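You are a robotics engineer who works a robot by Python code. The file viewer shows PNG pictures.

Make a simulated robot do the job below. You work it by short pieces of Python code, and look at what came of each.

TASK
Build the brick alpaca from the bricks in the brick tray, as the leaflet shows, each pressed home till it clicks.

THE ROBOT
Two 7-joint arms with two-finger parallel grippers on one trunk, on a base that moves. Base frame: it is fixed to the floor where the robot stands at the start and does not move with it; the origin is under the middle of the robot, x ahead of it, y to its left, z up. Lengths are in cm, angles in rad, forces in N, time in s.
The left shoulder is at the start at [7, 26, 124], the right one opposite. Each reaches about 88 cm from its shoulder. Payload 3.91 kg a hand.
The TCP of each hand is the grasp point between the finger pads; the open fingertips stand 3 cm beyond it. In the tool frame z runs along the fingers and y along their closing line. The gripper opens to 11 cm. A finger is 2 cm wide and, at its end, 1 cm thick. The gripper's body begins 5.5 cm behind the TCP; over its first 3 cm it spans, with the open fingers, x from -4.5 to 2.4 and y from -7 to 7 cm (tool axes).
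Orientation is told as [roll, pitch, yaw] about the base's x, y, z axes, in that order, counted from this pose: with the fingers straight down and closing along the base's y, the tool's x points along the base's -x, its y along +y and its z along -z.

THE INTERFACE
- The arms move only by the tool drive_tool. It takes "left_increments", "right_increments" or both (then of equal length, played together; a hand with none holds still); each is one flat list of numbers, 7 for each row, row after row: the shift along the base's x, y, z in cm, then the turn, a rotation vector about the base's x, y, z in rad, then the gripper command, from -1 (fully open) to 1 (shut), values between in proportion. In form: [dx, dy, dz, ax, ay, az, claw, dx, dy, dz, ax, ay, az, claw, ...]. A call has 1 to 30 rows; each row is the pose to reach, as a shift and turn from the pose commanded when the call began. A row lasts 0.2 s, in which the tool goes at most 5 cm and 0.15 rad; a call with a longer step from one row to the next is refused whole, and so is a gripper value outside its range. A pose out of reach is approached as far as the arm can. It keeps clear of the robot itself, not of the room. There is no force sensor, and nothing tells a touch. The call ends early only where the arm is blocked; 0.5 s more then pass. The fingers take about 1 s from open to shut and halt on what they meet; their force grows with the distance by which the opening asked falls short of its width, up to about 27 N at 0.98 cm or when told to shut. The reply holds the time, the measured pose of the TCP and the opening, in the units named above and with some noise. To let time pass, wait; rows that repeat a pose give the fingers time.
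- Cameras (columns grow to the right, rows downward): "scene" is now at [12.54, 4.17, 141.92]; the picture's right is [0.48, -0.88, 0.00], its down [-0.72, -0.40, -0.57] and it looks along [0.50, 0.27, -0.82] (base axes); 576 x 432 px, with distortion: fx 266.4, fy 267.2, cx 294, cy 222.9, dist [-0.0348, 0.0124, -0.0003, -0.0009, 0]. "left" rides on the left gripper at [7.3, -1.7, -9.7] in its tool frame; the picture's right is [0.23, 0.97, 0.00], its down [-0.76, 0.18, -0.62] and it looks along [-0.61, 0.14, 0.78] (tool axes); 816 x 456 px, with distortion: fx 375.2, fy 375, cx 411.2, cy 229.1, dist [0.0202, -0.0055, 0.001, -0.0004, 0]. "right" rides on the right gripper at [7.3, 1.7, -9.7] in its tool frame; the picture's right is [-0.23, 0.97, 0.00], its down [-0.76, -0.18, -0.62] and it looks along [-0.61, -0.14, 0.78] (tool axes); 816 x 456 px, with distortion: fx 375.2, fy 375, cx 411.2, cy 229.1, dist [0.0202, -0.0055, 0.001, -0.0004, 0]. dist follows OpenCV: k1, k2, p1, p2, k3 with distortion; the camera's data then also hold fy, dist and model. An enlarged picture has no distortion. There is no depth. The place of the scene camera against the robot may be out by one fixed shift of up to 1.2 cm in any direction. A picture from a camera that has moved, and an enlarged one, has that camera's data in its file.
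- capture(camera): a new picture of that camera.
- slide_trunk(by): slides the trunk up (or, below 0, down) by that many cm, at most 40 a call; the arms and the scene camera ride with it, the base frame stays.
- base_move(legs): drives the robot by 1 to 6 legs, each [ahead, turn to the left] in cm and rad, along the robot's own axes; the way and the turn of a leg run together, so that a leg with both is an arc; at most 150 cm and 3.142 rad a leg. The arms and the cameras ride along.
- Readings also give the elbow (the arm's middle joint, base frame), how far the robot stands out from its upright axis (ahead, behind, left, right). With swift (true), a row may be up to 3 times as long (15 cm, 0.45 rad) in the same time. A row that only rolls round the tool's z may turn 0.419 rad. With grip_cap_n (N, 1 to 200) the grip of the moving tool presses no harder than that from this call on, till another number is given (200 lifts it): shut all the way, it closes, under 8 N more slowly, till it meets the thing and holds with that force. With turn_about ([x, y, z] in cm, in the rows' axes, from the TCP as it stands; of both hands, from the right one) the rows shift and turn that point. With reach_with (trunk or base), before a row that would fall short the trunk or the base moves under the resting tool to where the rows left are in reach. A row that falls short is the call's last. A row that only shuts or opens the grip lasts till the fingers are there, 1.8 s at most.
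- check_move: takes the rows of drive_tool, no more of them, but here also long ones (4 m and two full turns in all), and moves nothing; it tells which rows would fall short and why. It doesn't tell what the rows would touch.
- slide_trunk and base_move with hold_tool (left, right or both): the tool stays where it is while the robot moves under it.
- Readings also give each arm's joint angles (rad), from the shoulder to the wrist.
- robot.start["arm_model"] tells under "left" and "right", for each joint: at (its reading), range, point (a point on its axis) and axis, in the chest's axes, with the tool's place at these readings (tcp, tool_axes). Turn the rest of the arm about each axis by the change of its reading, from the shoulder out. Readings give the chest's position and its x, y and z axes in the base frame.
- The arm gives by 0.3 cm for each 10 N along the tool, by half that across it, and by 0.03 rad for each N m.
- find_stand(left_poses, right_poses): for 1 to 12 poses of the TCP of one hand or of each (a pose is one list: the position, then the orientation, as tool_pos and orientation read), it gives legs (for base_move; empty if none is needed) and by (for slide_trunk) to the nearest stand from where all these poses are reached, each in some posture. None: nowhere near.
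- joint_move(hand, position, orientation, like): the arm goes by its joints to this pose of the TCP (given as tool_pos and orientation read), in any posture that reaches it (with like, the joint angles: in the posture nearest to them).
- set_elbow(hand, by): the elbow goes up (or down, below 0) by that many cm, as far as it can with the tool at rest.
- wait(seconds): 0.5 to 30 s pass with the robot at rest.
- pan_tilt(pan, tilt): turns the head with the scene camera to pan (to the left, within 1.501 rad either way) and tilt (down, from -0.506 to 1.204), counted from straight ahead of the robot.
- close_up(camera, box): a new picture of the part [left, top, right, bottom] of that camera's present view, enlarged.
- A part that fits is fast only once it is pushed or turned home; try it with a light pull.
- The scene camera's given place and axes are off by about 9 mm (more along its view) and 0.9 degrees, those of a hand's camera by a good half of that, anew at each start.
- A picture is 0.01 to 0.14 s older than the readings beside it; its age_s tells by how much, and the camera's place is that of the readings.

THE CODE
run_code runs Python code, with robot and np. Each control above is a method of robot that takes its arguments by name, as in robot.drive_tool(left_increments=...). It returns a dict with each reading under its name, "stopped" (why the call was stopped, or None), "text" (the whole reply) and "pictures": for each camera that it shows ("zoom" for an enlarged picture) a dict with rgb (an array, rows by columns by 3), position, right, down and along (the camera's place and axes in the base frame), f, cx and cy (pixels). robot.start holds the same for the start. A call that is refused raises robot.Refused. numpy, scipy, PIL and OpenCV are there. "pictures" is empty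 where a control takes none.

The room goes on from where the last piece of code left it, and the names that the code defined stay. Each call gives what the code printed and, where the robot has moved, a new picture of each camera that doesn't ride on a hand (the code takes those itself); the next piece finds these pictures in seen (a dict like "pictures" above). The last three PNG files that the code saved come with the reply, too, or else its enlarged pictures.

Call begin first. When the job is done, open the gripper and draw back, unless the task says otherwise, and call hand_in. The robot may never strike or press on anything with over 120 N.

Request:
begin()

```text
The code runs in /workdir/runs/start0.
t: 0.0
left_tool_pos: [32.18, 48.32, 112.35]
left_orientation: [0.0, 0.0, 0.001]
left_width: 10.99
left_joint angles: [-0.016, 2.281, -0.086, 2.295, -0.991, 0.45, 2.405]
left_elbow: [10.62, 54.69, 148.36]
right_tool_pos: [31.65, 2.83, 114.23]
right_orientation: [0.0, -0.001, -0.001]
right_width: 10.98
right_joint angles: [2.028, -0.086, -1.372, 2.096, -1.459, 0.468, -2.459]
right_elbow: [40.54, -19.83, 140.94]
trunk travel left (down, up): [-75.0, 19.0]
robot x, y, heading: [0.11, 0.15, -0.004]
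stands out: [48.6, 28.4, 63.2, 32.3]
chest position: [-0.08, -0.05, 124.02]
chest axes: [[1.0, 0.0, -0.0001], [0.0, 1.0, -0.0002], [0.0001, 0.0002, 1.0]]
head pan, tilt: [0.503, 0.965]
at 0 s; pictures: scene
```

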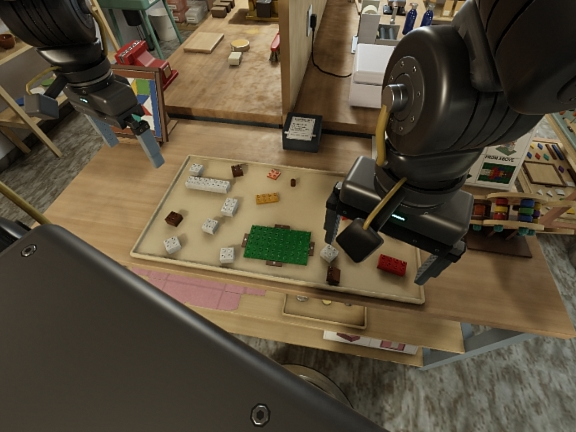

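```python
import numpy as np, cv2
from PIL import Image
print(robot.start.keys())
print(robot.start['arm_model'])
r=robot.capture(camera='left'); Image.fromarray(r['pictures']['left']['rgb']).save('l.png')
print({k:v for k,v in r['pictures']['left'].items() if k!='rgb'})
r=robot.capture(camera='right'); Image.fromarray(r['pictures']['right']['rgb']).save('r.png')
r=robot.close_up(camera='scene',box=[120,130,440,330]); Image.fromarray(r['pictures']['zoom']['rgb']).save('z.png')
print(r['text'])
```

```text
dict_keys(['stopped', 'text', 't', 'left_tool_pos', 'left_orientation', 'left_width', 'left_joint angles', 'left_elbow', 'right_tool_pos', 'right_orientation', 'right_width', 'right_joint angles', 'right_elbow', 'trunk travel left (down, up)', 'robot x, y, heading', 'stands out', 'chest position', 'chest axes', 'head pan, tilt', 'pictures', 'arm_model'])
{'left': {'at': [-0.01641, 2.28149, -0.08622, 2.29441, -0.99152, 0.44977, 2.40471], 'range': [[-1.15192, 2.96706], [-0.40143, 2.56563], [-2.56563, 2.56563], [0.03491, 2.51327], [-1.46608, 1.46608], [-2.00713, 2.00713], [-3.00197, 3.00197]], 'point': [[6.99, 18.75, 0.01], [6.99, 25.99, 0.01], [7.1, 34.59, 7.42], [10.47, 54.83, 24.45], [29.68, 46.05, 14.36], [32.18, 48.31, 7.38], [32.18, 48.31, 1.88]], 'axis': [[0.0, -1.0, -0.0002], [0.9999, 0.0, -0.0162], [-0.0106, -0.7578, -0.6524], [-0.0984, 0.6501, -0.7535], [-0.6667, -0.6052, -0.435], [-0.6721, 0.7405, 0.0], [-0.0002, -0.0002, 1.0]], 'slides': [False, False, False, False, False, False, False], 'tcp': [32.18, 48.32, -11.62], 'tool_axes': [[-1.0, -0.0001, -0.0002], [-0.0001, 1.0, 0.0002], [0.0002, 0.0002, -1.0]]}, 'right': {'at': [2.02842, -0.08552, -1.37113, 2.09562, -1.45997, 0.46862, -2.45847], 'range': [[-1.15192, 2.96706], [-0.40143, 2.56563], [-2.56563, 2.56563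], [0.03491, 2.51327], [-1.46608, 1.46608], [-2.00713, 2.00713], [-3.00197, 3.00197]], 'point': [[6.99, -18.81, 0.0], [6.99, -26.04, 0.0], [17.13, -25.08, 5.0], [40.3, -19.79, 17.1], [28.78, 0.58, 16.22], [31.5, 2.79, 9.3], [31.5, 2.79, 3.8]], 'axis': [[0.0, -1.0, -0.0002], [0.442, 0.0002, -0.897], [0.8938, 0.0853, 0.4404], [-0.418, -0.1978, 0.8867], [0.6919, 0.5631, 0.4518], [-0.6313, 0.7755, 0.0002], [0.0001, 0.0003, -1.0]], 'slides': [False, False, False, False, False, False, False], 'tcp': [31.5, 2.8, -9.7], 'tool_axes': [[-1.0, -0.0001, -0.0001], [-0.0001, 1.0, 0.0003], [0.0001, 0.0003, -1.0]]}}
{'position': array([ 24.95,  46.61, 122.05]), 'right': array([-2.274e-01,  9.738e-01, -5.000e-04]), 'down': array([0.7619, 0.1783, 0.6226]), 'along': array([ 0.6063,  0.1411, -0.7825]), 'f': 375.2, 'cx': 411.2, 'cy': 229.1, 'fy': 375.0, 'dist': array([ 0.0202, -0.0055,  0.001 , -0.0004,  0.    ]), 'model': 'radial', 'age_s': 0.126}
1.77 times; it has an f, cx and cy of its own
at 0 s; pictures: l.png, r.png, z.png
```

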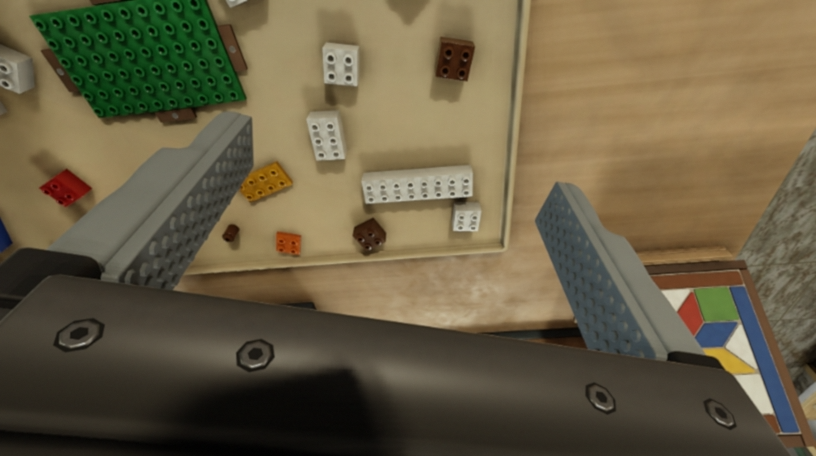

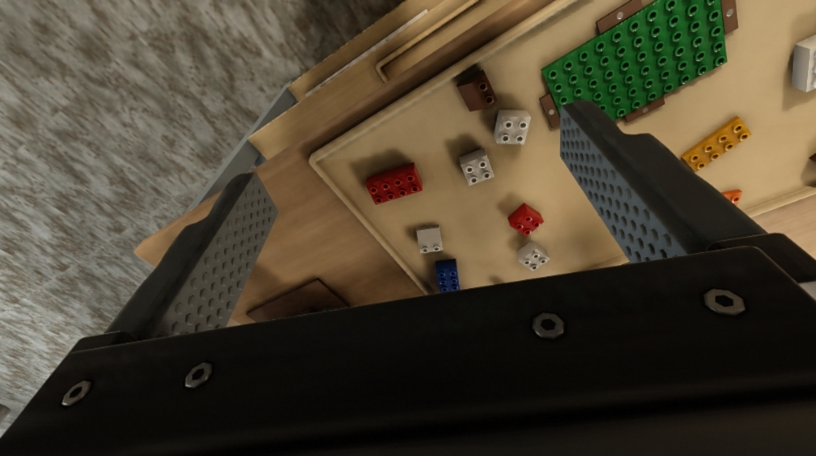

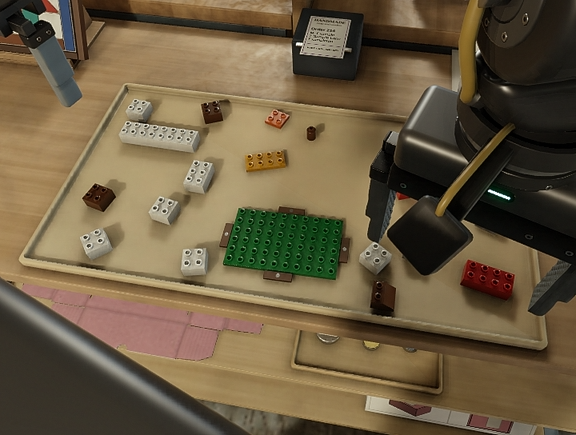

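```python
r=robot.close_up(camera='scene',box=[430,100,576,260]); Image.fromarray(r['pictures']['zoom']['rgb']).save('z.png')
r=robot.close_up(camera='scene',box=[272,105,332,155]); Image.fromarray(r['pictures']['zoom']['rgb']).save('z2.png')
print({k:v for k,v in r['pictures']['zoom'].items() if k!='rgb'})
print(robot.start['pictures']['scene'].keys())
print(r.keys())
```

```text
{'position': array([ 12.54,   4.17, 141.92]), 'right': array([ 4.813e-01, -8.766e-01,  2.000e-04]), 'down': array([-0.7209, -0.3959, -0.5689]), 'along': array([ 0.4987,  0.2737, -0.8224]), 'f': 2294.2, 'cx': 217.9, 'cy': 1019.0, 'age_s': 0.119}
dict_keys(['position', 'right', 'down', 'along', 'f', 'cx', 'cy', 'fy', 'dist', 'model', 'age_s', 'rgb'])
dict_keys(['stopped', 'text', '8.61 times; it has an f, cx and cy of its own', 'pictures'])
at 0 s; pictures: z.png, z2.png
```

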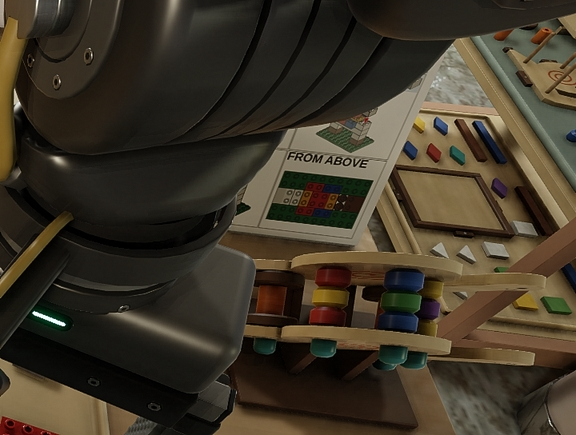

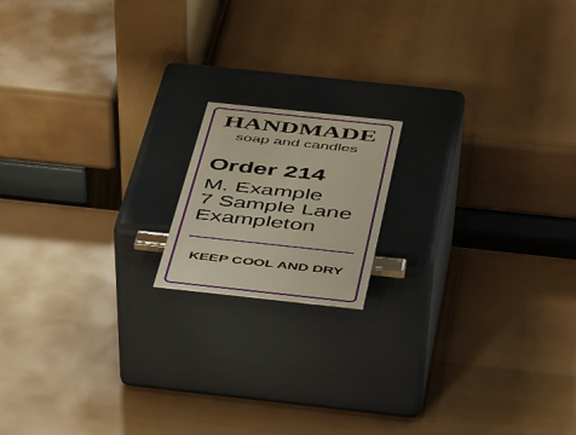

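```python
from scipy.spatial.transform import Rotation as Rot
def ray(p,u,v):
    fy=p.get('fy',p['f'])
    if 'dist' in p and p['dist'] is not None:
        K=np.array([[p['f'],0,p['cx']],[0,fy,p['cy']],[0,0,1.]])
        x,y=cv2.undistortPoints(np.array([[[u,v]]],float),K,np.array(p['dist'],float))[0,0]
    else:
        x,y=(u-p['cx'])/p['f'],(v-p['cy'])/fy
    d=x*np.array(p['right'])+y*np.array(p['down'])+np.array(p['along'])
    return np.array(p['position'],float),d/np.linalg.norm(d)
def onz(p,u,v,z):
    o,d=ray(p,u,v); return o+d*(z-o[2])/d[2]
def tri(obs):
    A=np.zeros((3,3));b=np.zeros(3);rs=[]
    for p,u,v in obs:
        o,d=ray(p,u,v);M=np.eye(3)-np.outer(d,d);A+=M;b+=M@o;rs.append((o,M))
    X=np.linalg.solve(A,b)
    return X,[round(float(np.linalg.norm(M@(X-o))),2) for o,M in rs]
def proj(p,X):
    X=np.atleast_2d(np.array(X,float))-np.array(p['position'])
    c=np.stack([X@np.array(p['right']),X@np.array(p['down']),X@np.array(p['along'])],1)
    fy=p.get('fy',p['f'])
    K=np.array([[p['f'],0,p['cx']],[0,fy,p['cy']],[0,0,1.]])
    d=np.array(p['dist'],float) if 'dist' in p else np.zeros(5)
    return cv2.projectPoints(c,np.zeros(3),np.zeros(3),K,d)[0][:,0]
def cap(c,name=None):
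    p=robot.capture(camera=c)['pictures'][c]
    if name: Image.fromarray(p['rgb']).save(name)
    return p
def zoom(c,box,name=None):
    p=robot.close_up(camera=c,box=list(box))['pictures']['zoom']
    if name: Image.fromarray(p['rgb']).save(name)
    return p
np.set_printoptions(precision=3,suppress=True)
S=cap('scene');L=cap('left');R=cap('right')
print(tri([(S,250,225),(L,245,99)]))
print(tri([(S,311,232),(L,99,117),(R,724,62)]))
print(tri([(S,306,265),(L,32,16),(R,542,70)]))
print(tri([(S,425,303),(R,311,157)]))
print(tri([(S,188,155),(L,506,250)]))
```

```text
(array([41.696, 33.306, 83.977]), [0.16, 0.16])
(array([40.875, 22.161, 92.521]), [6.12, 2.93, 5.07])
(array([38.591, 15.108, 83.534]), [0.06, 0.16, 0.15])
(array([ 42.692, -12.215,  83.501]), [0.36, 0.36])
(array([55.114, 66.946, 83.526]), [0.23, 0.23])
at 0 s; pictures: none, as the robot has not moved
```

```python
for uv in [(131,255),(425,303),(188,155),(497,257),(468,250),(530,235),(513,191),(470,182),(576,337)]:
    print(uv,onz(S,*uv,82.5))
R0=np.array([[-1,0,0],[0,1,0],[0,0,-1.]])
def Rof(o): return Rot.from_euler('xyz',o).as_matrix()@R0
state=robot.wait(seconds=0.5)
def rows_lin(d,rv,g,n=None,step=4.0,astep=0.12):
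    d=np.array(d,float);rv=np.array(rv,float)
    if n is None: n=int(max(1,np.ceil(np.linalg.norm(d)/step),np.ceil(np.linalg.norm(rv)/astep)))
    return [list(d*(i+1)/n)+list(rv*(i+1)/n)+[g] for i in range(n)]
def flat(rows): return [float(x) for r in rows for x in r]
print(robot.check_move(right_increments=flat(rows_lin([-8,-32,3],[0,0,0],-1)))['text'])
```

```text
(131, 255) [20.105 55.313 82.5  ]
(425, 303) [ 43.572 -12.716  82.5  ]
(188, 155) [55.579 67.867 82.5  ]
(497, 257) [ 64.164 -26.244  82.5  ]
(468, 250) [ 62.698 -19.33   82.5  ]
(530, 235) [ 75.652 -33.592  82.5  ]
(513, 191) [ 90.692 -28.506  82.5  ]
(470, 182) [ 88.121 -16.319  82.5  ]
(576, 337) [ 51.682 -43.199  82.5  ]
right hand would fall short: row 4, 5, 6, 7, 8, 9 (row 4: joint 4 at its end (1 is at the shoulder); short by 0.9 cm and 0.0 rad; the last pose is in reach with the trunk moved by -20.0 cm; with reach_with the robot looks for a place from which the rows are in reach)
at 1 s; pictures: scene
```

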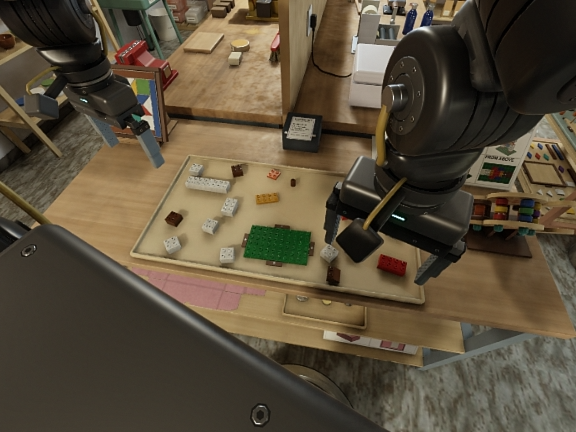

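```python
for d in ([0,-40,0],[2,-45,-3],[-5,-50,0]):
    print(d,robot.check_move(right_increments=flat(rows_lin(d,[0,0,0],-1)))['text'])
```

```text
[0, -40, 0] right hand would fall short: row 5, 6, 7, 8, 9, 10 (row 5: joint 3, 4 at its end (1 is at the shoulder); short by 0.7 cm and 0.0 rad; another posture of the arm reaches the last pose; with reach_with the robot looks for a place from which the rows are in reach)
[2, -45, -3] right hand would fall short: row 6, 7, 8, 9, 10, 11, 12 (row 6: joint 3, 4 at its end (1 is at the shoulder); short by 2.0 cm and 0.0 rad; another posture of the arm reaches the last pose; with reach_with the robot looks for a place from which the rows are in reach)
[-5, -50, 0] right hand would fall short: row 5, 6, 7, 8, 9, 10, 11, 12, 13 (row 5: joint 4 at its end (1 is at the shoulder); short by 3.6 cm and 0.0 rad; another posture of the arm reaches the last pose; with reach_with the robot looks for a place from which the rows are in reach)
at 1 s; pictures: scene
```

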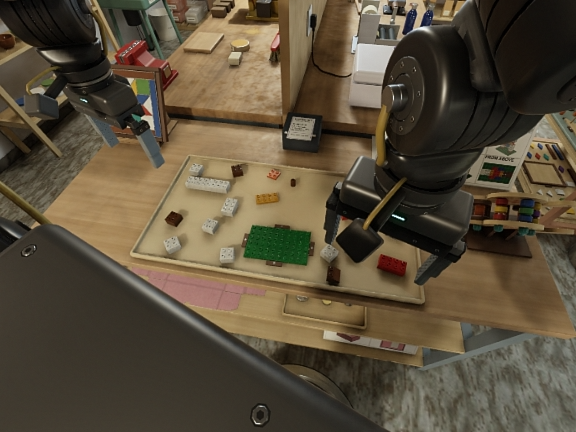

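```python
AM=robot.start['arm_model']
def fk(hand,q,all=False):
    m=AM[hand];Rm=np.eye(3);t=np.zeros(3);pts=[];axs=[]
    for i in range(7):
        a=np.array(m['axis'][i]);a=a/np.linalg.norm(a);p=np.array(m['point'][i])
        pts.append(Rm@p+t);axs.append(Rm@a)
        Ri=Rot.from_rotvec(a*(q[i]-m['at'][i])).as_matrix()
        t=Rm@(p-Ri@p)+t;Rm=Rm@Ri
    P=Rm@np.array(m['tcp'])+t;T=Rm@np.array(m['tool_axes']).T
    return (P,T,np.array(pts),np.array(axs)) if all else (P,T)
from scipy.optimize import least_squares
def ik(hand,P,T,q0,w=0.02):
    rg=np.array(AM[hand]['range']);q0=np.clip(q0,rg[:,0]+1e-3,rg[:,1]-1e-3)
    def f(q):
        p,t=fk(hand,q)
        return np.r_[p-P,30*Rot.from_matrix(t@T.T).as_rotvec(),w*(q-q0)]
    s=least_squares(f,q0,bounds=(rg[:,0],rg[:,1]))
    return s.x,np.linalg.norm(s.fun[:6])
ql=np.array(AM['left']['at'])
for sg in ([1,1,-1,1,-1,1,-1],[1,1,1,1,1,1,1],[1,1,-1,1,-1,-1,-1],[1,1,1,1,-1,1,-1],[1,1,1,1,1,1,-1],[1,1,-1,1,1,1,-1]):
    P,T=fk('right',ql*sg);print(sg,P,T[:,2],T[:,1])
```

```text
[1, 1, -1, 1, -1, 1, -1] [ 32.769 -18.247  23.345] [0.019 0.989 0.149] [ 0.016 -0.149  0.989]
[1, 1, 1, 1, 1, 1, 1] [ 32.196 -48.354 -11.648] [ 0.  0. -1.] [0. 1. 0.]
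[1, 1, -1, 1, -1, -1, -1] [ 43.806 -27.02   31.956] [0.6   0.527 0.602] [-0.185 -0.641  0.745]
[1, 1, 1, 1, -1, 1, -1] [ 36.296 -21.312  19.725] [0.149 0.979 0.136] [ 0.128 -0.155  0.98 ]
[1, 1, 1, 1, 1, 1, -1] [ 32.203 -48.358 -11.648] [ 0.  0. -1.] [0.995 0.097 0.   ]
[1, 1, -1, 1, 1, 1, -1] [ 35.844 -45.293  -8.144] [ 0.13   0.009 -0.991] [0.97  0.207 0.129]
at 1 s; pictures: none, as the robot has not moved
```

```python
try:
    state=robot.joint_move(hand='right',position=[30,-48,114],orientation=[0,0,0],like=list(ql))
    print(state['text'])
except robot.Refused as e: print(e)
```

```text
it found no way there; nothing moved
at 1 s; pictures: scene
```

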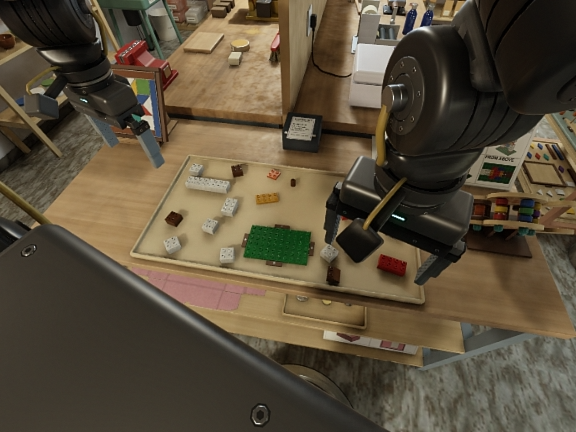

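```python
rng=np.random.default_rng(0)
def sols(hand,P,T,n=30):
    rg=np.array(AM[hand]['range']);out=[]
    for i in range(n):
        q0=rng.uniform(rg[:,0],rg[:,1]);q,e=ik(hand,np.array(P,float),T,q0,w=0.002)
        if e<0.1:
            m=np.min(np.minimum(q-rg[:,0],rg[:,1]-q));out.append((m,q,fk(hand,q,True)[2][3]))
    out.sort(key=lambda a:-a[0]);return out
for P in ([32,-48,-10],[40,0,-38],[35,-25,-20]):
    print(P)
    for m,q,e in sols('right',P,R0)[:8]: print(round(m,2),q,e)
```

```text
[32, -48, -10]
0.22 [ 0.016  2.302 -0.067  2.293 -1.01   0.499  2.408] [  9.674 -54.341  25.156]
0.22 [ 2.335 -0.103  1.747  2.294  0.968  0.5    2.434] [ 34.746 -25.192  25.884]
0.22 [ 2.444 -0.077  1.88   2.294  0.8    0.501  2.432] [ 32.075 -26.106  28.492]
0.11 [-0.015  2.069  0.217  2.292 -1.36   0.494  2.404] [ 10.298 -58.955  18.62 ]
0.09 [2.876 0.217 2.444 2.295 0.011 0.505 2.421] [ 18.867 -36.157  34.607]
0.03 [ 2.022 -0.098  1.367  2.292  1.436  0.493  2.438] [ 40.868 -25.36   17.116]
0.0 [-0.058  2.001  0.334  2.291 -1.466  0.493  2.404] [ 10.89  -60.004  16.501]
0.0 [-0.058  2.001  0.334  2.291 -1.466  0.493  2.404] [ 10.89  -60.004  16.501]
[40, 0, -38]
0.02 [ 1.917 -0.358 -2.543  1.862 -0.447  0.063 -2.632] [ 40.614 -11.157   9.433]
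[35, -25, -20]
at 1 s; pictures: none, as the robot has not moved
```

```python
import time
def Ty(yaw): return Rot.from_euler('z',yaw).as_matrix()@R0
t0=time.time()
for yaw in (0,1.57,3.14,-1.57):
  for P in ([40,0,-38],[45,-20,-38]):
    print(P,yaw)
    for m,q,e in sols('right',P,Ty(yaw),12)[:4]: print('  ',round(m,2),q,e)
print(time.time()-t0)
```

```text
[40, 0, -38] 0
   0.18 [ 1.647 -0.11  -2.121  1.819 -1.01  -0.056 -2.821] [ 44.324 -19.28    1.239]
   0.0 [ 1.359 -0.006 -1.719  1.758 -1.466 -0.235 -2.945] [ 43.871 -22.768  -8.379]
[45, -20, -38] 0
[40, 0, -38] 1.57
   0.14 [ 1.834 -0.259 -2.401  1.85  -0.647  0.033  2.012] [ 42.385 -14.337   7.163]
   0.0 [ 1.359 -0.006 -1.719  1.758 -1.466 -0.235  1.768] [ 43.87  -22.762  -8.379]
[45, -20, -38] 1.57
   0.21 [ 1.755  0.355 -2.357  1.969 -0.838 -0.094  1.508] [ 43.01  -37.161   4.466]
   0.08 [ 1.388  0.526 -1.728  1.922 -1.39  -0.233  1.388] [ 40.586 -42.399  -6.69 ]
   0.0 [ 1.329  0.532 -1.633  1.914 -1.466 -0.258  1.376] [ 40.128 -42.561  -8.367]
   0.0 [ 1.329  0.532 -1.633  1.914 -1.466 -0.258  1.376] [ 40.128 -42.561  -8.367]
[40, 0, -38] 3.14
   0.0 [ 1.359 -0.006 -1.719  1.758 -1.466 -0.235  0.198] [ 43.87  -22.756  -8.379]
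   0.0 [ 1.93  -0.375 -2.566  1.863 -0.415  0.067  0.523] [ 40.284 -10.615   9.725]
   0.0 [ 1.359 -0.006 -1.719  1.758 -1.466 -0.235  0.198] [ 43.869 -22.756  -8.379]
[45, -20, -38] 3.14
   0.27 [ 1.532  0.491 -1.961  1.942 -1.2   -0.177 -0.145] [ 41.63  -41.359  -2.536]
   0.26 [ 1.728  0.379 -2.305  1.966 -0.889 -0.104 -0.075] [ 42.872 -37.899   3.589]
   0.23 [ 1.503  0.501 -1.913  1.938 -1.24  -0.188 -0.153] [ 41.428 -41.649  -3.388]
   0.0 [ 1.329  0.532 -1.633  1.914 -1.466 -0.258 -0.194] [ 40.13  -42.558  -8.367]
[40, 0, -38] -1.57
   0.11 [ 1.432 -0.02  -1.82   1.775 -1.358 -0.185 -1.35 ] [ 44.288 -22.286  -5.985]
[45, -20, -38] -1.57
   0.1 [ 1.404  0.524 -1.754  1.925 -1.37  -0.227 -1.751] [ 40.706 -42.335  -6.232]
   0.0 [ 1.329  0.532 -1.633  1.915 -1.466 -0.258 -1.767] [ 40.126 -42.566  -8.367]
36.148701906204224
at 1 s; pictures: none, as the robot has not moved
```

```python
_M={h:dict(a=np.array(AM[h]['axis'])/np.linalg.norm(AM[h]['axis'],axis=1)[:,None],p=np.array(AM[h]['point']),at=np.array(AM[h]['at']),tcp=np.array(AM[h]['tcp']),T=np.array(AM[h]['tool_axes']).T,rg=np.array(AM[h]['range'])) for h in AM}
def skew(a): return np.array([[0,-a[2],a[1]],[a[2],0,-a[0]],[-a[1],a[0],0]])
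for h in _M:
    _M[h]['K']=[skew(a) for a in _M[h]['a']];_M[h]['K2']=[k@k for k in _M[h]['K']]
I3=np.eye(3)
def fk(hand,q,all=False):
    m=_M[hand];Rm=I3;t=np.zeros(3);pts=np.zeros((7,3));axs=np.zeros((7,3));d=np.array(q)-m['at'];s=np.sin(d);c=1-np.cos(d)
    for i in range(7):
        p=m['p'][i];pts[i]=Rm@p+t;axs[i]=Rm@m['a'][i]
        Rm=Rm@(I3+s[i]*m['K'][i]+c[i]*m['K2'][i]);t=pts[i]-Rm@p
    P=Rm@m['tcp']+t;T=Rm@m['T']
    return (P,T,pts,axs) if all else (P,T)
def ik(hand,P,T,q0,it=60,center=0.0):
    rg=_M[hand]['rg'];q=np.clip(q0,rg[:,0],rg[:,1]).astype(float)
    for k in range(it):
        p,t,pts,axs=fk(hand,q,True)
        e=np.r_[P-p,30*cv2.Rodrigues(T@t.T)[0].ravel()]
        J=np.vstack([np.cross(axs,p-pts).T,30*axs.T])
        n=np.linalg.norm(e)
        if n<0.02 and not center: break
        Ji=J.T@np.linalg.inv(J@J.T+(0.5+0.05*n*n)*np.eye(6))
        dq=Ji@e
        if center and k<it-8:
            g=1/(q-rg[:,0]+0.05)**2-1/(rg[:,1]-q+0.05)**2
            z=(np.eye(7)-Ji@J)@g; dq+=z*min(center,0.08/(np.linalg.norm(z)+1e-9))
        q=np.clip(q+dq,rg[:,0],rg[:,1])
    return q,n
def sols(hand,P,T,n=8):
    rg=_M[hand]['rg'];out=[]
    for i in range(n):
        q,e=ik(hand,np.array(P,float),T,rng.uniform(rg[:,0],rg[:,1]),center=0.02)
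        if e<0.1:
            m=np.min(np.minimum(q-rg[:,0],rg[:,1]-q)[:6]);out.append((m,q,fk(hand,q,True)[2][3]))
    out.sort(key=lambda a:-a[0]);return out
t0=time.time()
for z in (-25,-38,-50):
  print('z',z)
  for x in (30,40,50,60):
    print(x,[ (round(s[0][0],2) if s else None) for y in (-45,-30,-15,0,15) for s in [sols('right',[x,y,z],Ty(2.0),6)]])
print(time.time()-t0)
```

```text
z -25
30 [np.float64(0.07), None, None, np.float64(0.24), None]
40 [np.float64(0.34), np.float64(0.19), np.float64(0.25), None, None]
50 [np.float64(0.24), np.float64(0.32), None, np.float64(0.34), None]
60 [np.float64(0.26), np.float64(0.32), None, np.float64(0.22), None]
z -38
30 [np.float64(0.26), np.float64(0.06), np.float64(0.12), np.float64(0.21), None]
40 [np.float64(0.35), np.float64(0.36), None, None, None]
50 [np.float64(0.36), np.float64(0.38), np.float64(0.4), np.float64(0.32), None]
60 [np.float64(0.41), np.float64(0.38), None, np.float64(0.18), None]
z -50
30 [np.float64(0.54), np.float64(0.39), np.float64(0.36), np.float64(0.27), np.float64(0.1)]
40 [np.float64(0.33), np.float64(0.44), np.float64(0.12), np.float64(0.34), np.float64(0.0)]
50 [np.float64(0.35), np.float64(0.18), np.float64(0.42), np.float64(0.3), None]
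60 [np.float64(0.55), np.float64(0.44), np.float64(0.41), np.float64(0.15), None]
8.551831483840942
at 1 s; pictures: none, as the robot has not moved
```

```python
state=robot.slide_trunk(by=14,hold_tool='both');print(state['text'])
for d,rv in (([2,-45,0],[0,0,-1.57]),([2,-45,-5],[0,0,-2.5]),([5,-40,0],[0,0,-1.0])):
    print(d,robot.check_move(right_increments=flat(rows_lin(d,rv,-1)))['text'])
```

```text
t: 3.3
left_tool_pos: [32.13, 48.4, 112.19]
left_orientation: [0.0, 0.0, 0.001]
left_width: 10.99
left_joint angles: [-0.417, 2.086, -0.058, 2.299, -0.881, 0.037, 2.409]
left_elbow: [17.32, 59.05, 153.63]
right_tool_pos: [31.48, 2.99, 114.16]
right_orientation: [-0.002, 0.001, -0.001]
right_width: 10.98
right_joint angles: [1.751, -0.154, -1.63, 2.133, -1.403, 0.105, -2.423]
right_elbow: [43.52, -17.27, 144.36]
trunk travel left (down, up): [-89.0, 5.0]
robot x, y, heading: [0.11, 0.15, -0.004]
stands out: [51.1, 28.4, 67.5, 32.5]
chest position: [-0.0, 0.1, 138.07]
chest axes: [[1.0, 0.0, -0.0002], [0.0, 1.0, -0.0003], [0.0002, 0.0003, 1.0]]
head pan, tilt: [0.503, 0.965]
[2, -45, 0] right hand would fall short: row 6, 7, 8, 9, 10, 11, 12, 13, 14 (row 6: joint 3, 4 at its end (1 is at the shoulder); short by 1.5 cm and 0.052 rad; another posture of the arm reaches the last pose; with reach_with the robot looks for a place from which the rows are in reach)
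[2, -45, -5] right hand would fall short: row 9, 10, 11, 12, 13, 14, 15, 16, 17, 18, 19, 20 (row 9: joint 3, 4 at its end (1 is at the shoulder); short by 0.5 cm and 0.035 rad; another posture of the arm reaches the last pose; with reach_with the robot looks for a place from which the rows are in reach)
[5, -40, 0] every row is in reach
at 3 s; pictures: scene
```

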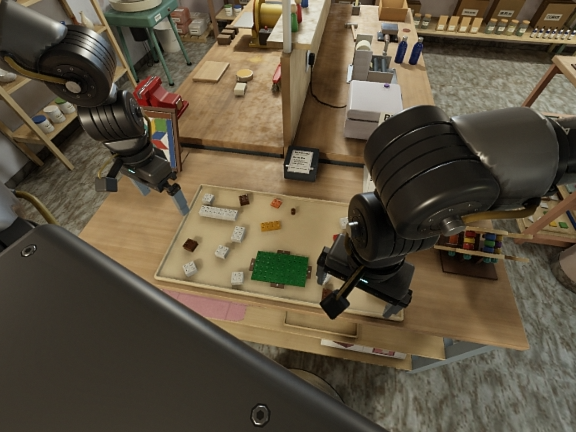

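```python
state=robot.drive_tool(right_increments=flat(rows_lin([5,-40,0],[0,0,-1.0],-1,n=16)));print(state['text'])
```

```text
t: 7.0
left_tool_pos: [32.14, 48.4, 112.24]
left_orientation: [0.0, 0.0, 0.001]
left_width: 10.99
left_joint angles: [-0.412, 2.087, -0.059, 2.299, -0.883, 0.04, 2.409]
left_elbow: [17.31, 59.02, 153.86]
right_tool_pos: [36.5, -37.1, 114.22]
right_orientation: [-0.002, 0.0, -0.998]
right_width: 10.98
right_joint angles: [2.189, 1.004, -2.318, 2.395, -1.201, 0.07, -2.431]
right_elbow: [26.63, -56.81, 149.06]
right joints allow a turn about the tool's z of: [5.411, -0.524]
trunk travel left (down, up): [-89.0, 5.0]
robot x, y, heading: [0.11, 0.15, -0.004]
stands out: [43.0, 28.4, 67.4, 64.3]
chest position: [0.04, -0.1, 137.99]
chest axes: [[1.0, 0.0, -0.0002], [0.0, 1.0, -0.0004], [0.0002, 0.0004, 1.0]]
head pan, tilt: [0.503, 0.965]
at 7 s; pictures: scene
```

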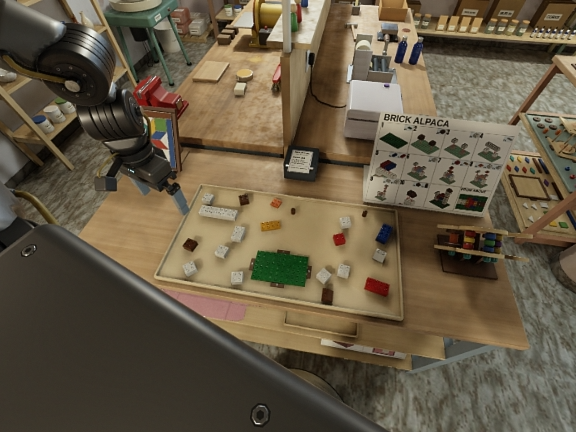

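```python
a=zoom('scene',[358,105,526,225],'z.png')
b=zoom('scene',[150,175,280,305],'z2.png')
c=zoom('scene',[280,195,410,325],'z3.png')
```

```text
at 7 s; pictures: z.png, z2.png, z3.png
```

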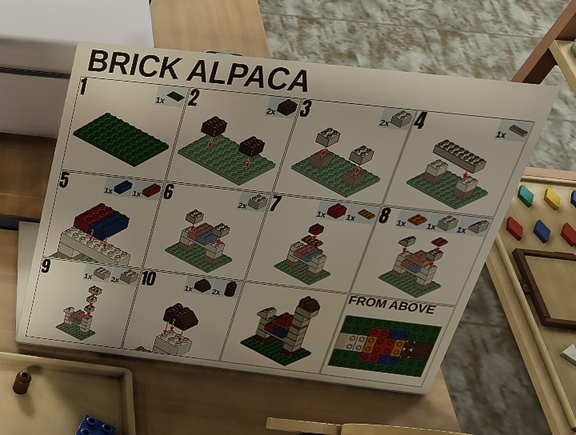

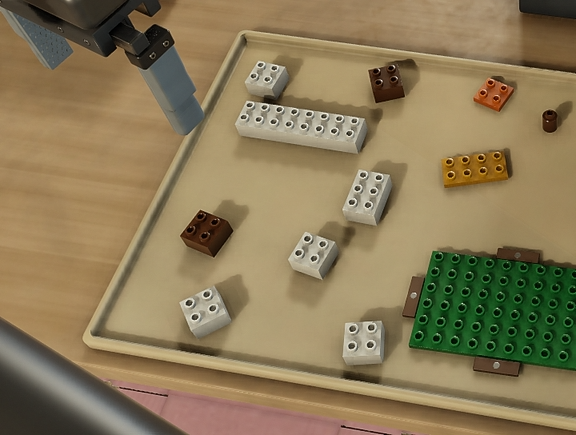

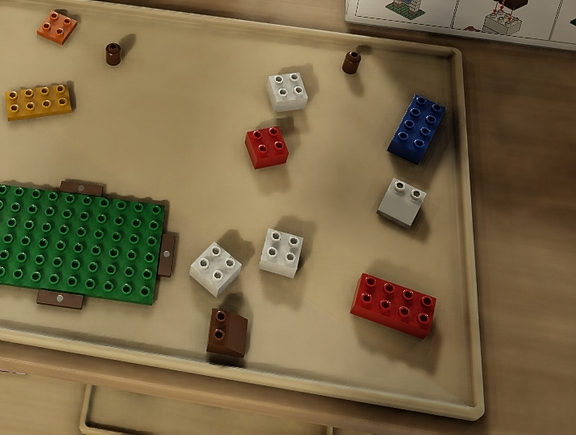

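```python
a=zoom('scene',[372,120,452,180],'z.png')
b=zoom('scene',[436,125,516,185],'z2.png')
c=zoom('scene',[362,155,442,215],'z3.png')
```

```text
at 7 s; pictures: z.png, z2.png, z3.png
```

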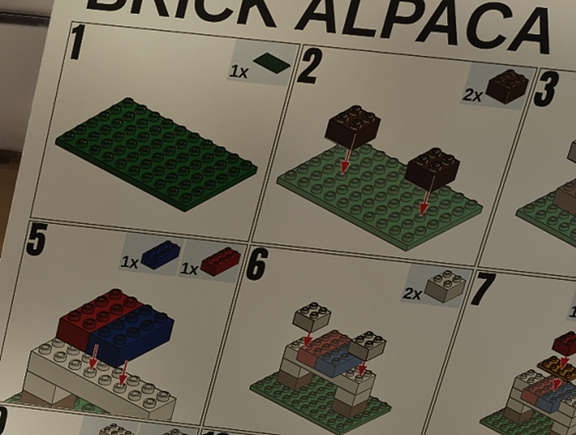

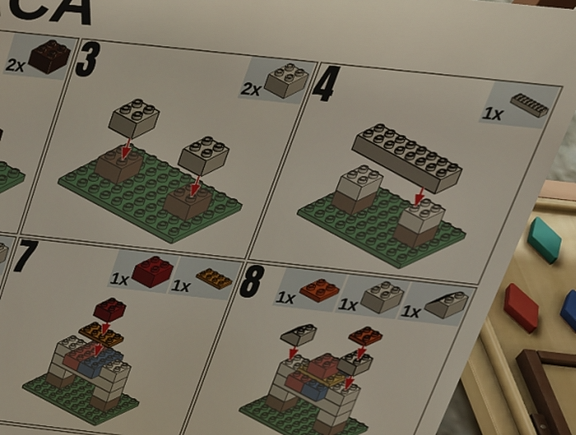

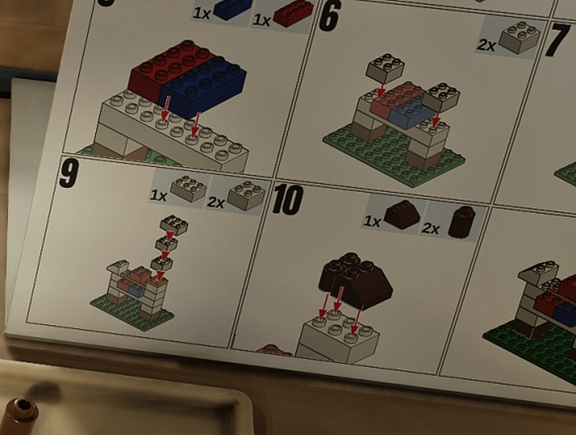

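```python
S2=cap('scene')
for uv in [(363,204),(485,216),(441,272),(497,278),(155,277),(403,321),(398,206),(202,185)]:
    print(uv,onz(S2,*uv,82.5))
print('leaflet top-right dir',[onz(S2,521,125,z) for z in (95,100,105,110)])
print('leaflet top-left dir',[onz(S2,383,111,z) for z in (95,100,105,110)])
print('toy', [onz(S2,470,240,z) for z in (90,95,100,105)])
r=robot.capture(camera='right');print(r.keys());Image.fromarray(r['pictures']['right']['rgb']).save('r.png')
print(state.keys())
```

```text
(363, 204) [75.869 11.125 82.5  ]
(485, 216) [ 91.476 -28.107  82.5  ]
(441, 272) [ 62.629 -18.717  82.5  ]
(497, 278) [ 68.725 -34.061  82.5  ]
(155, 277) [20.215 55.302 82.5  ]
(403, 321) [ 43.101 -12.571  82.5  ]
(398, 206) [81.016 -0.065 82.5  ]
(202, 185) [55.545 66.901 82.5  ]
leaflet top-right dir [array([131.339, -30.093,  95.   ]), array([121.583, -27.277, 100.   ]), array([111.827, -24.462, 105.   ]), array([102.071, -21.646, 110.   ])]
leaflet top-left dir [array([113.587,  19.364,  95.   ]), array([105.289,  18.117, 100.   ]), array([ 96.991,  16.871, 105.   ]), array([ 88.693,  15.625, 110.   ])]
toy [array([ 71.934, -21.888,  90.   ]), array([ 67.427, -19.909,  95.   ]), array([ 62.92, -17.93, 100.  ]), array([ 58.413, -15.951, 105.   ])]
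dict_keys(['stopped', 'text', 'taken', 'pictures'])
dict_keys(['stopped', 'text', 't', 'left_tool_pos', 'left_orientation', 'left_width', 'left_joint angles', 'left_elbow', 'right_tool_pos', 'right_orientation', 'right_width', 'right_joint angles', 'right_elbow', "right joints allow a turn about the tool's z of", 'trunk travel left (down, up)', 'robot x, y, heading', 'stands out', 'chest position', 'chest axes', 'head pan, tilt', 'pictures'])
at 7 s; pictures: r.png
```

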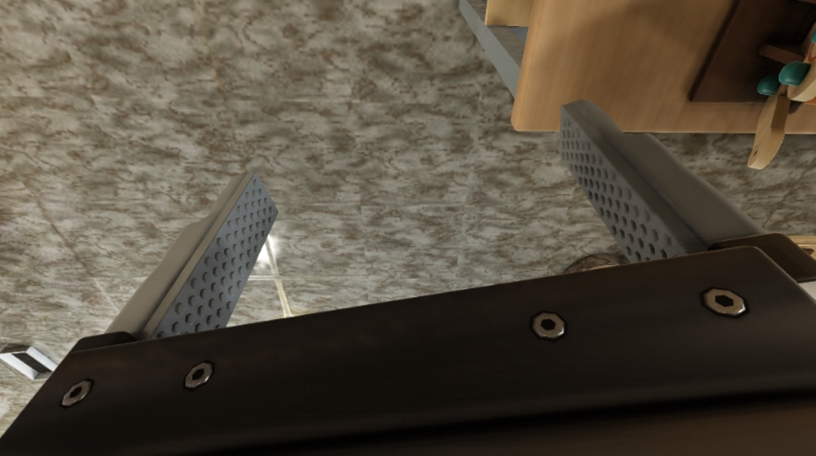

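```python
GR={'left':-1.0,'right':-1.0}
def meas(h,s=None):
    s=s or state
    return np.array(s[h+'_tool_pos'],float),Rof(s[h+'_orientation'])
CMD={h:meas(h) for h in ('left','right')}
def mkrows(h,P,T,g=None,step=4.0,astep=0.12,n=None,start=None):
    p0,T0=start or CMD[h]
    d=np.array(P,float)-p0;rv=Rot.from_matrix(T@T0.T).as_rotvec()
    return rows_lin(d,rv,GR[h] if g is None else g,n=n,step=step,astep=astep)
def chk(h,P,T):
    return robot.check_move(**{h+'_increments':flat(mkrows(h,P,T,step=6,astep=0.15)[:30])})['text']
LOG=[]
def drive(h,rows,**kw):
    global state
    state=robot.drive_tool(**{h+'_increments':flat(rows)},**kw)
    p0,T0=CMD[h];r=np.array(rows[-1])
    CMD[h]=(p0+r[:3],Rot.from_rotvec(r[3:6]).as_matrix()@T0);GR[h]=float(r[6])
    if state['stopped'] or 'short' in state['text']:
        print('!!',state['stopped'],state['text']);CMD[h]=meas(h);return False
    return True
def goto(h,P,T=None,g=None,step=3.5,astep=0.12,n=None,**kw):
    if T is None: T=CMD[h][1]
    while True:
        rows=mkrows(h,P,T,g,step,astep,n)
        ok=drive(h,rows[:30],**kw)
        if not ok or len(rows)<=30: return ok
        n=None if n is None else n-30
def Tzx(z,x):
    z=np.array(z,float);z/=np.linalg.norm(z);x=np.array(x,float);x-=z*(x@z);x/=np.linalg.norm(x)
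    return np.stack([x,np.cross(z,x),z],1)
Tl=Tzx([np.cos(.2),np.sin(.2),-0.15],[0,0,1])
print(chk('right',[42,-30,114],Ty(-2.8)))
print(chk('right',[66,-3,114],Tl))
```

```text
every row is in reach
every row is in reach
at 7 s; pictures: scene
```

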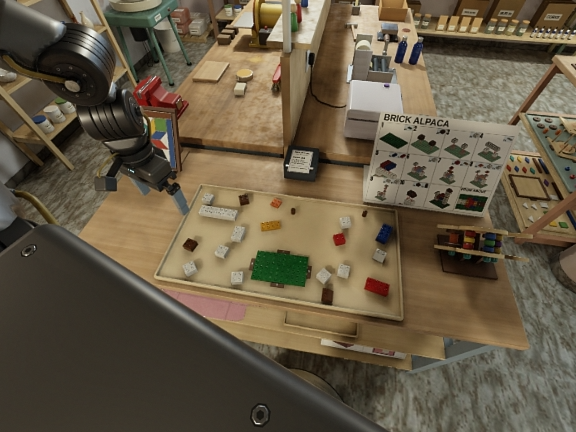

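```python
goto('right',[42,-30,116],Ty(-2.8))
Tl=Tzx([np.cos(.2),np.sin(.2),-0.35],[0,0,1])
print(chk('right',[62,-4,117],Tl))
goto('right',[62,-4,117],Tl);print(state['text'])
p=cap('right','r.png')
```

```text
every row is in reach
t: 13.5
left_tool_pos: [32.2, 48.45, 112.32]
left_orientation: [0.0, 0.0, 0.001]
left_width: 10.99
left_joint angles: [-0.417, 2.086, -0.059, 2.299, -0.881, 0.037, 2.409]
left_elbow: [17.08, 58.91, 153.79]
right_tool_pos: [61.96, -4.1, 117.23]
right_orientation: [-0.011, 1.235, -2.955]
right_width: 10.98
right_joint angles: [1.768, 0.12, -2.145, 1.913, -0.906, -1.222, -0.086]
right_elbow: [44.6, -27.72, 143.9]
right joints allow a turn about the tool's z of: [6.283, -3.316]
trunk travel left (down, up): [-89.0, 5.0]
robot x, y, heading: [0.11, 0.15, -0.004]
stands out: [66.3, 28.4, 67.4, 35.4]
chest position: [-0.03, -0.12, 138.13]
chest axes: [[1.0, 0.0, 0.0002], [0.0, 1.0, 0.0002], [-0.0002, -0.0002, 1.0]]
head pan, tilt: [0.503, 0.965]
at 13 s; pictures: scene, r.png
```

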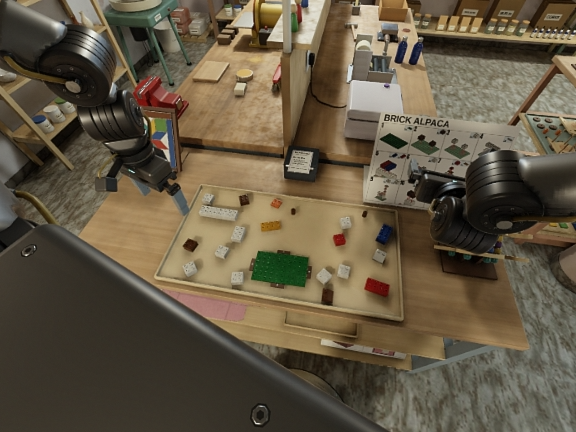

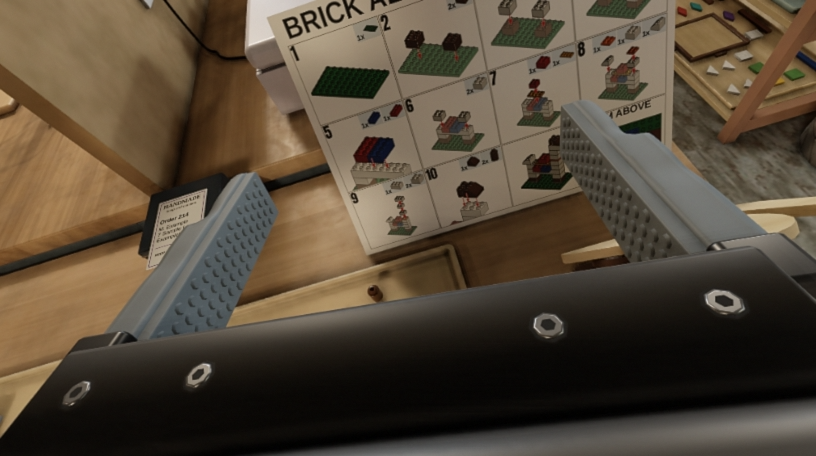

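```python
print(tri([(S2,383,111),(p,270,19)]),tri([(S2,363,204),(p,371,255)]))
Tl=Tzx([np.cos(.02),np.sin(.02),-0.28],[0,0.2,1])
print(chk('right',[70,-7,115],Tl))
goto('right',[70,-7,115],Tl)
p=cap('right','r.png')
```

```text
(array([ 90.905,  15.816, 109.304]), [0.55, 0.55]) (array([79.265, 11.998, 79.639]), [0.9, 0.9])
every row is in reach
at 15 s; pictures: scene, r.png
```

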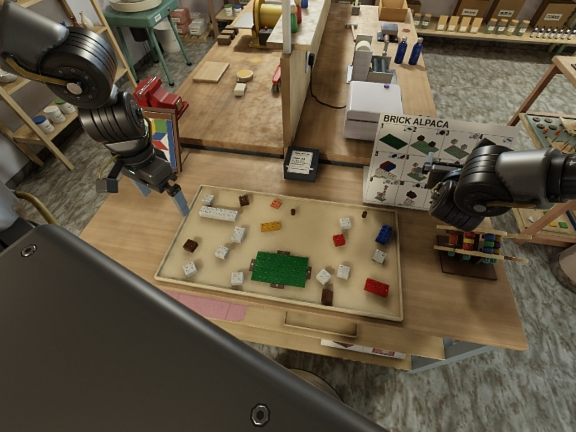

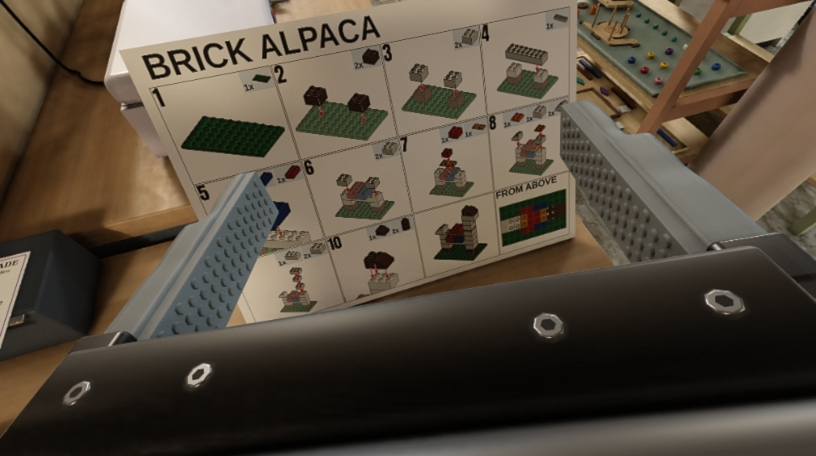

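```python
a=zoom('right',[270,45,400,150],'z.png')
b=zoom('right',[410,190,505,275],'z2.png')
c=zoom('right',[490,170,580,255],'z3.png')
print(a['rgb'].shape,a['f'],c['f'])
```

```text
(453, 816, 3) 1621.6 1998.5
at 15 s; pictures: z.png, z2.png, z3.png
```

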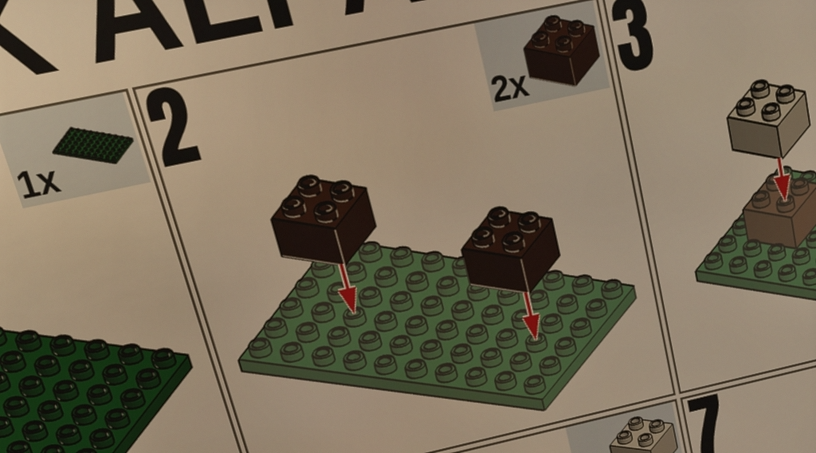

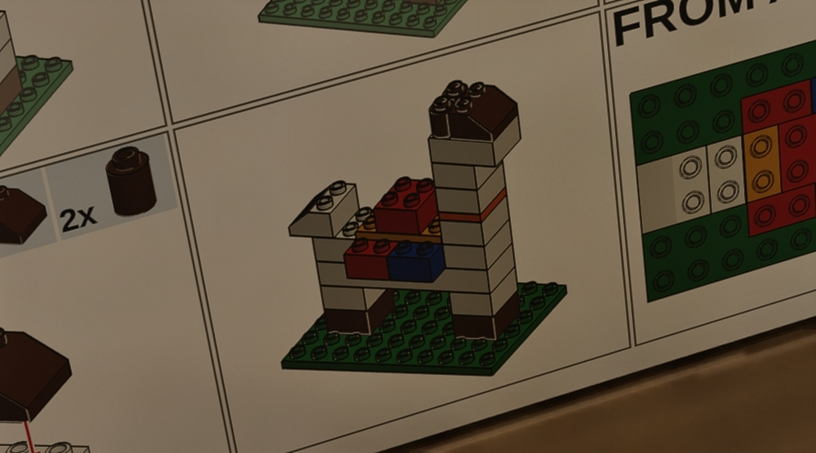

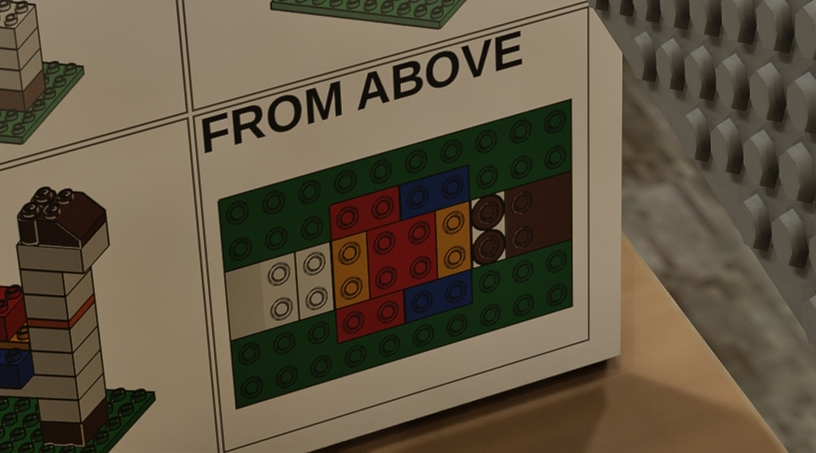

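```python
a=zoom('right',[405,118,490,205],'z.png')
b=zoom('right',[485,100,570,185],'z2.png')
c=zoom('right',[330,212,425,300],'z3.png')
```

```text
at 15 s; pictures: z.png, z2.png, z3.png
```

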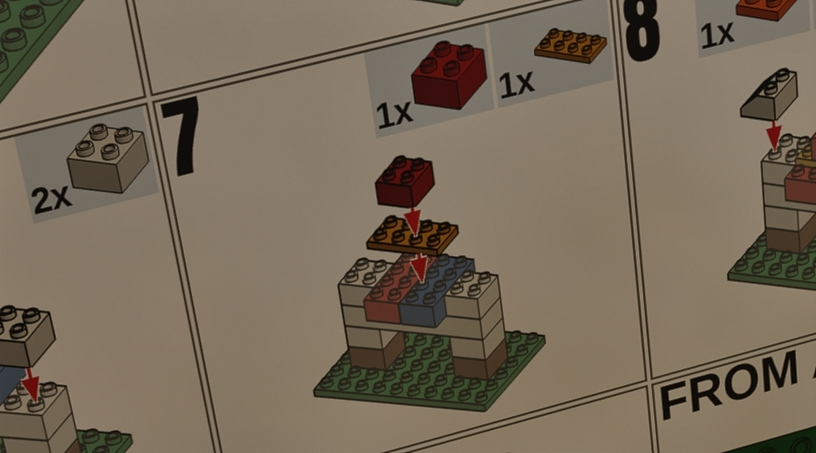

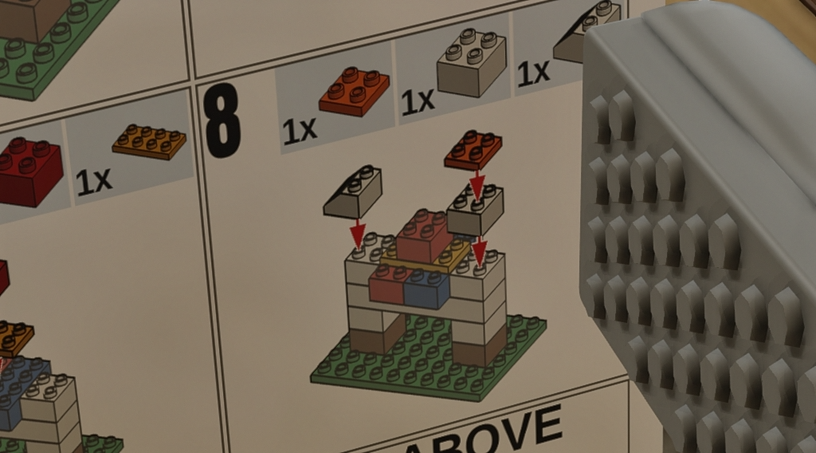

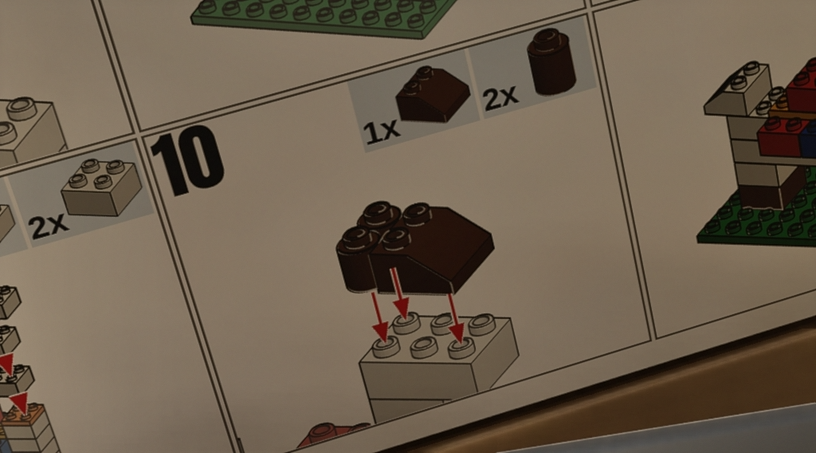

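```python
a=zoom('right',[255,238,340,320],'z.png')
b=zoom('right',[310,138,405,228],'z2.png')
c=zoom('right',[395,15,575,125],'z3.png')
```

```text
at 15 s; pictures: z.png, z2.png, z3.png
```

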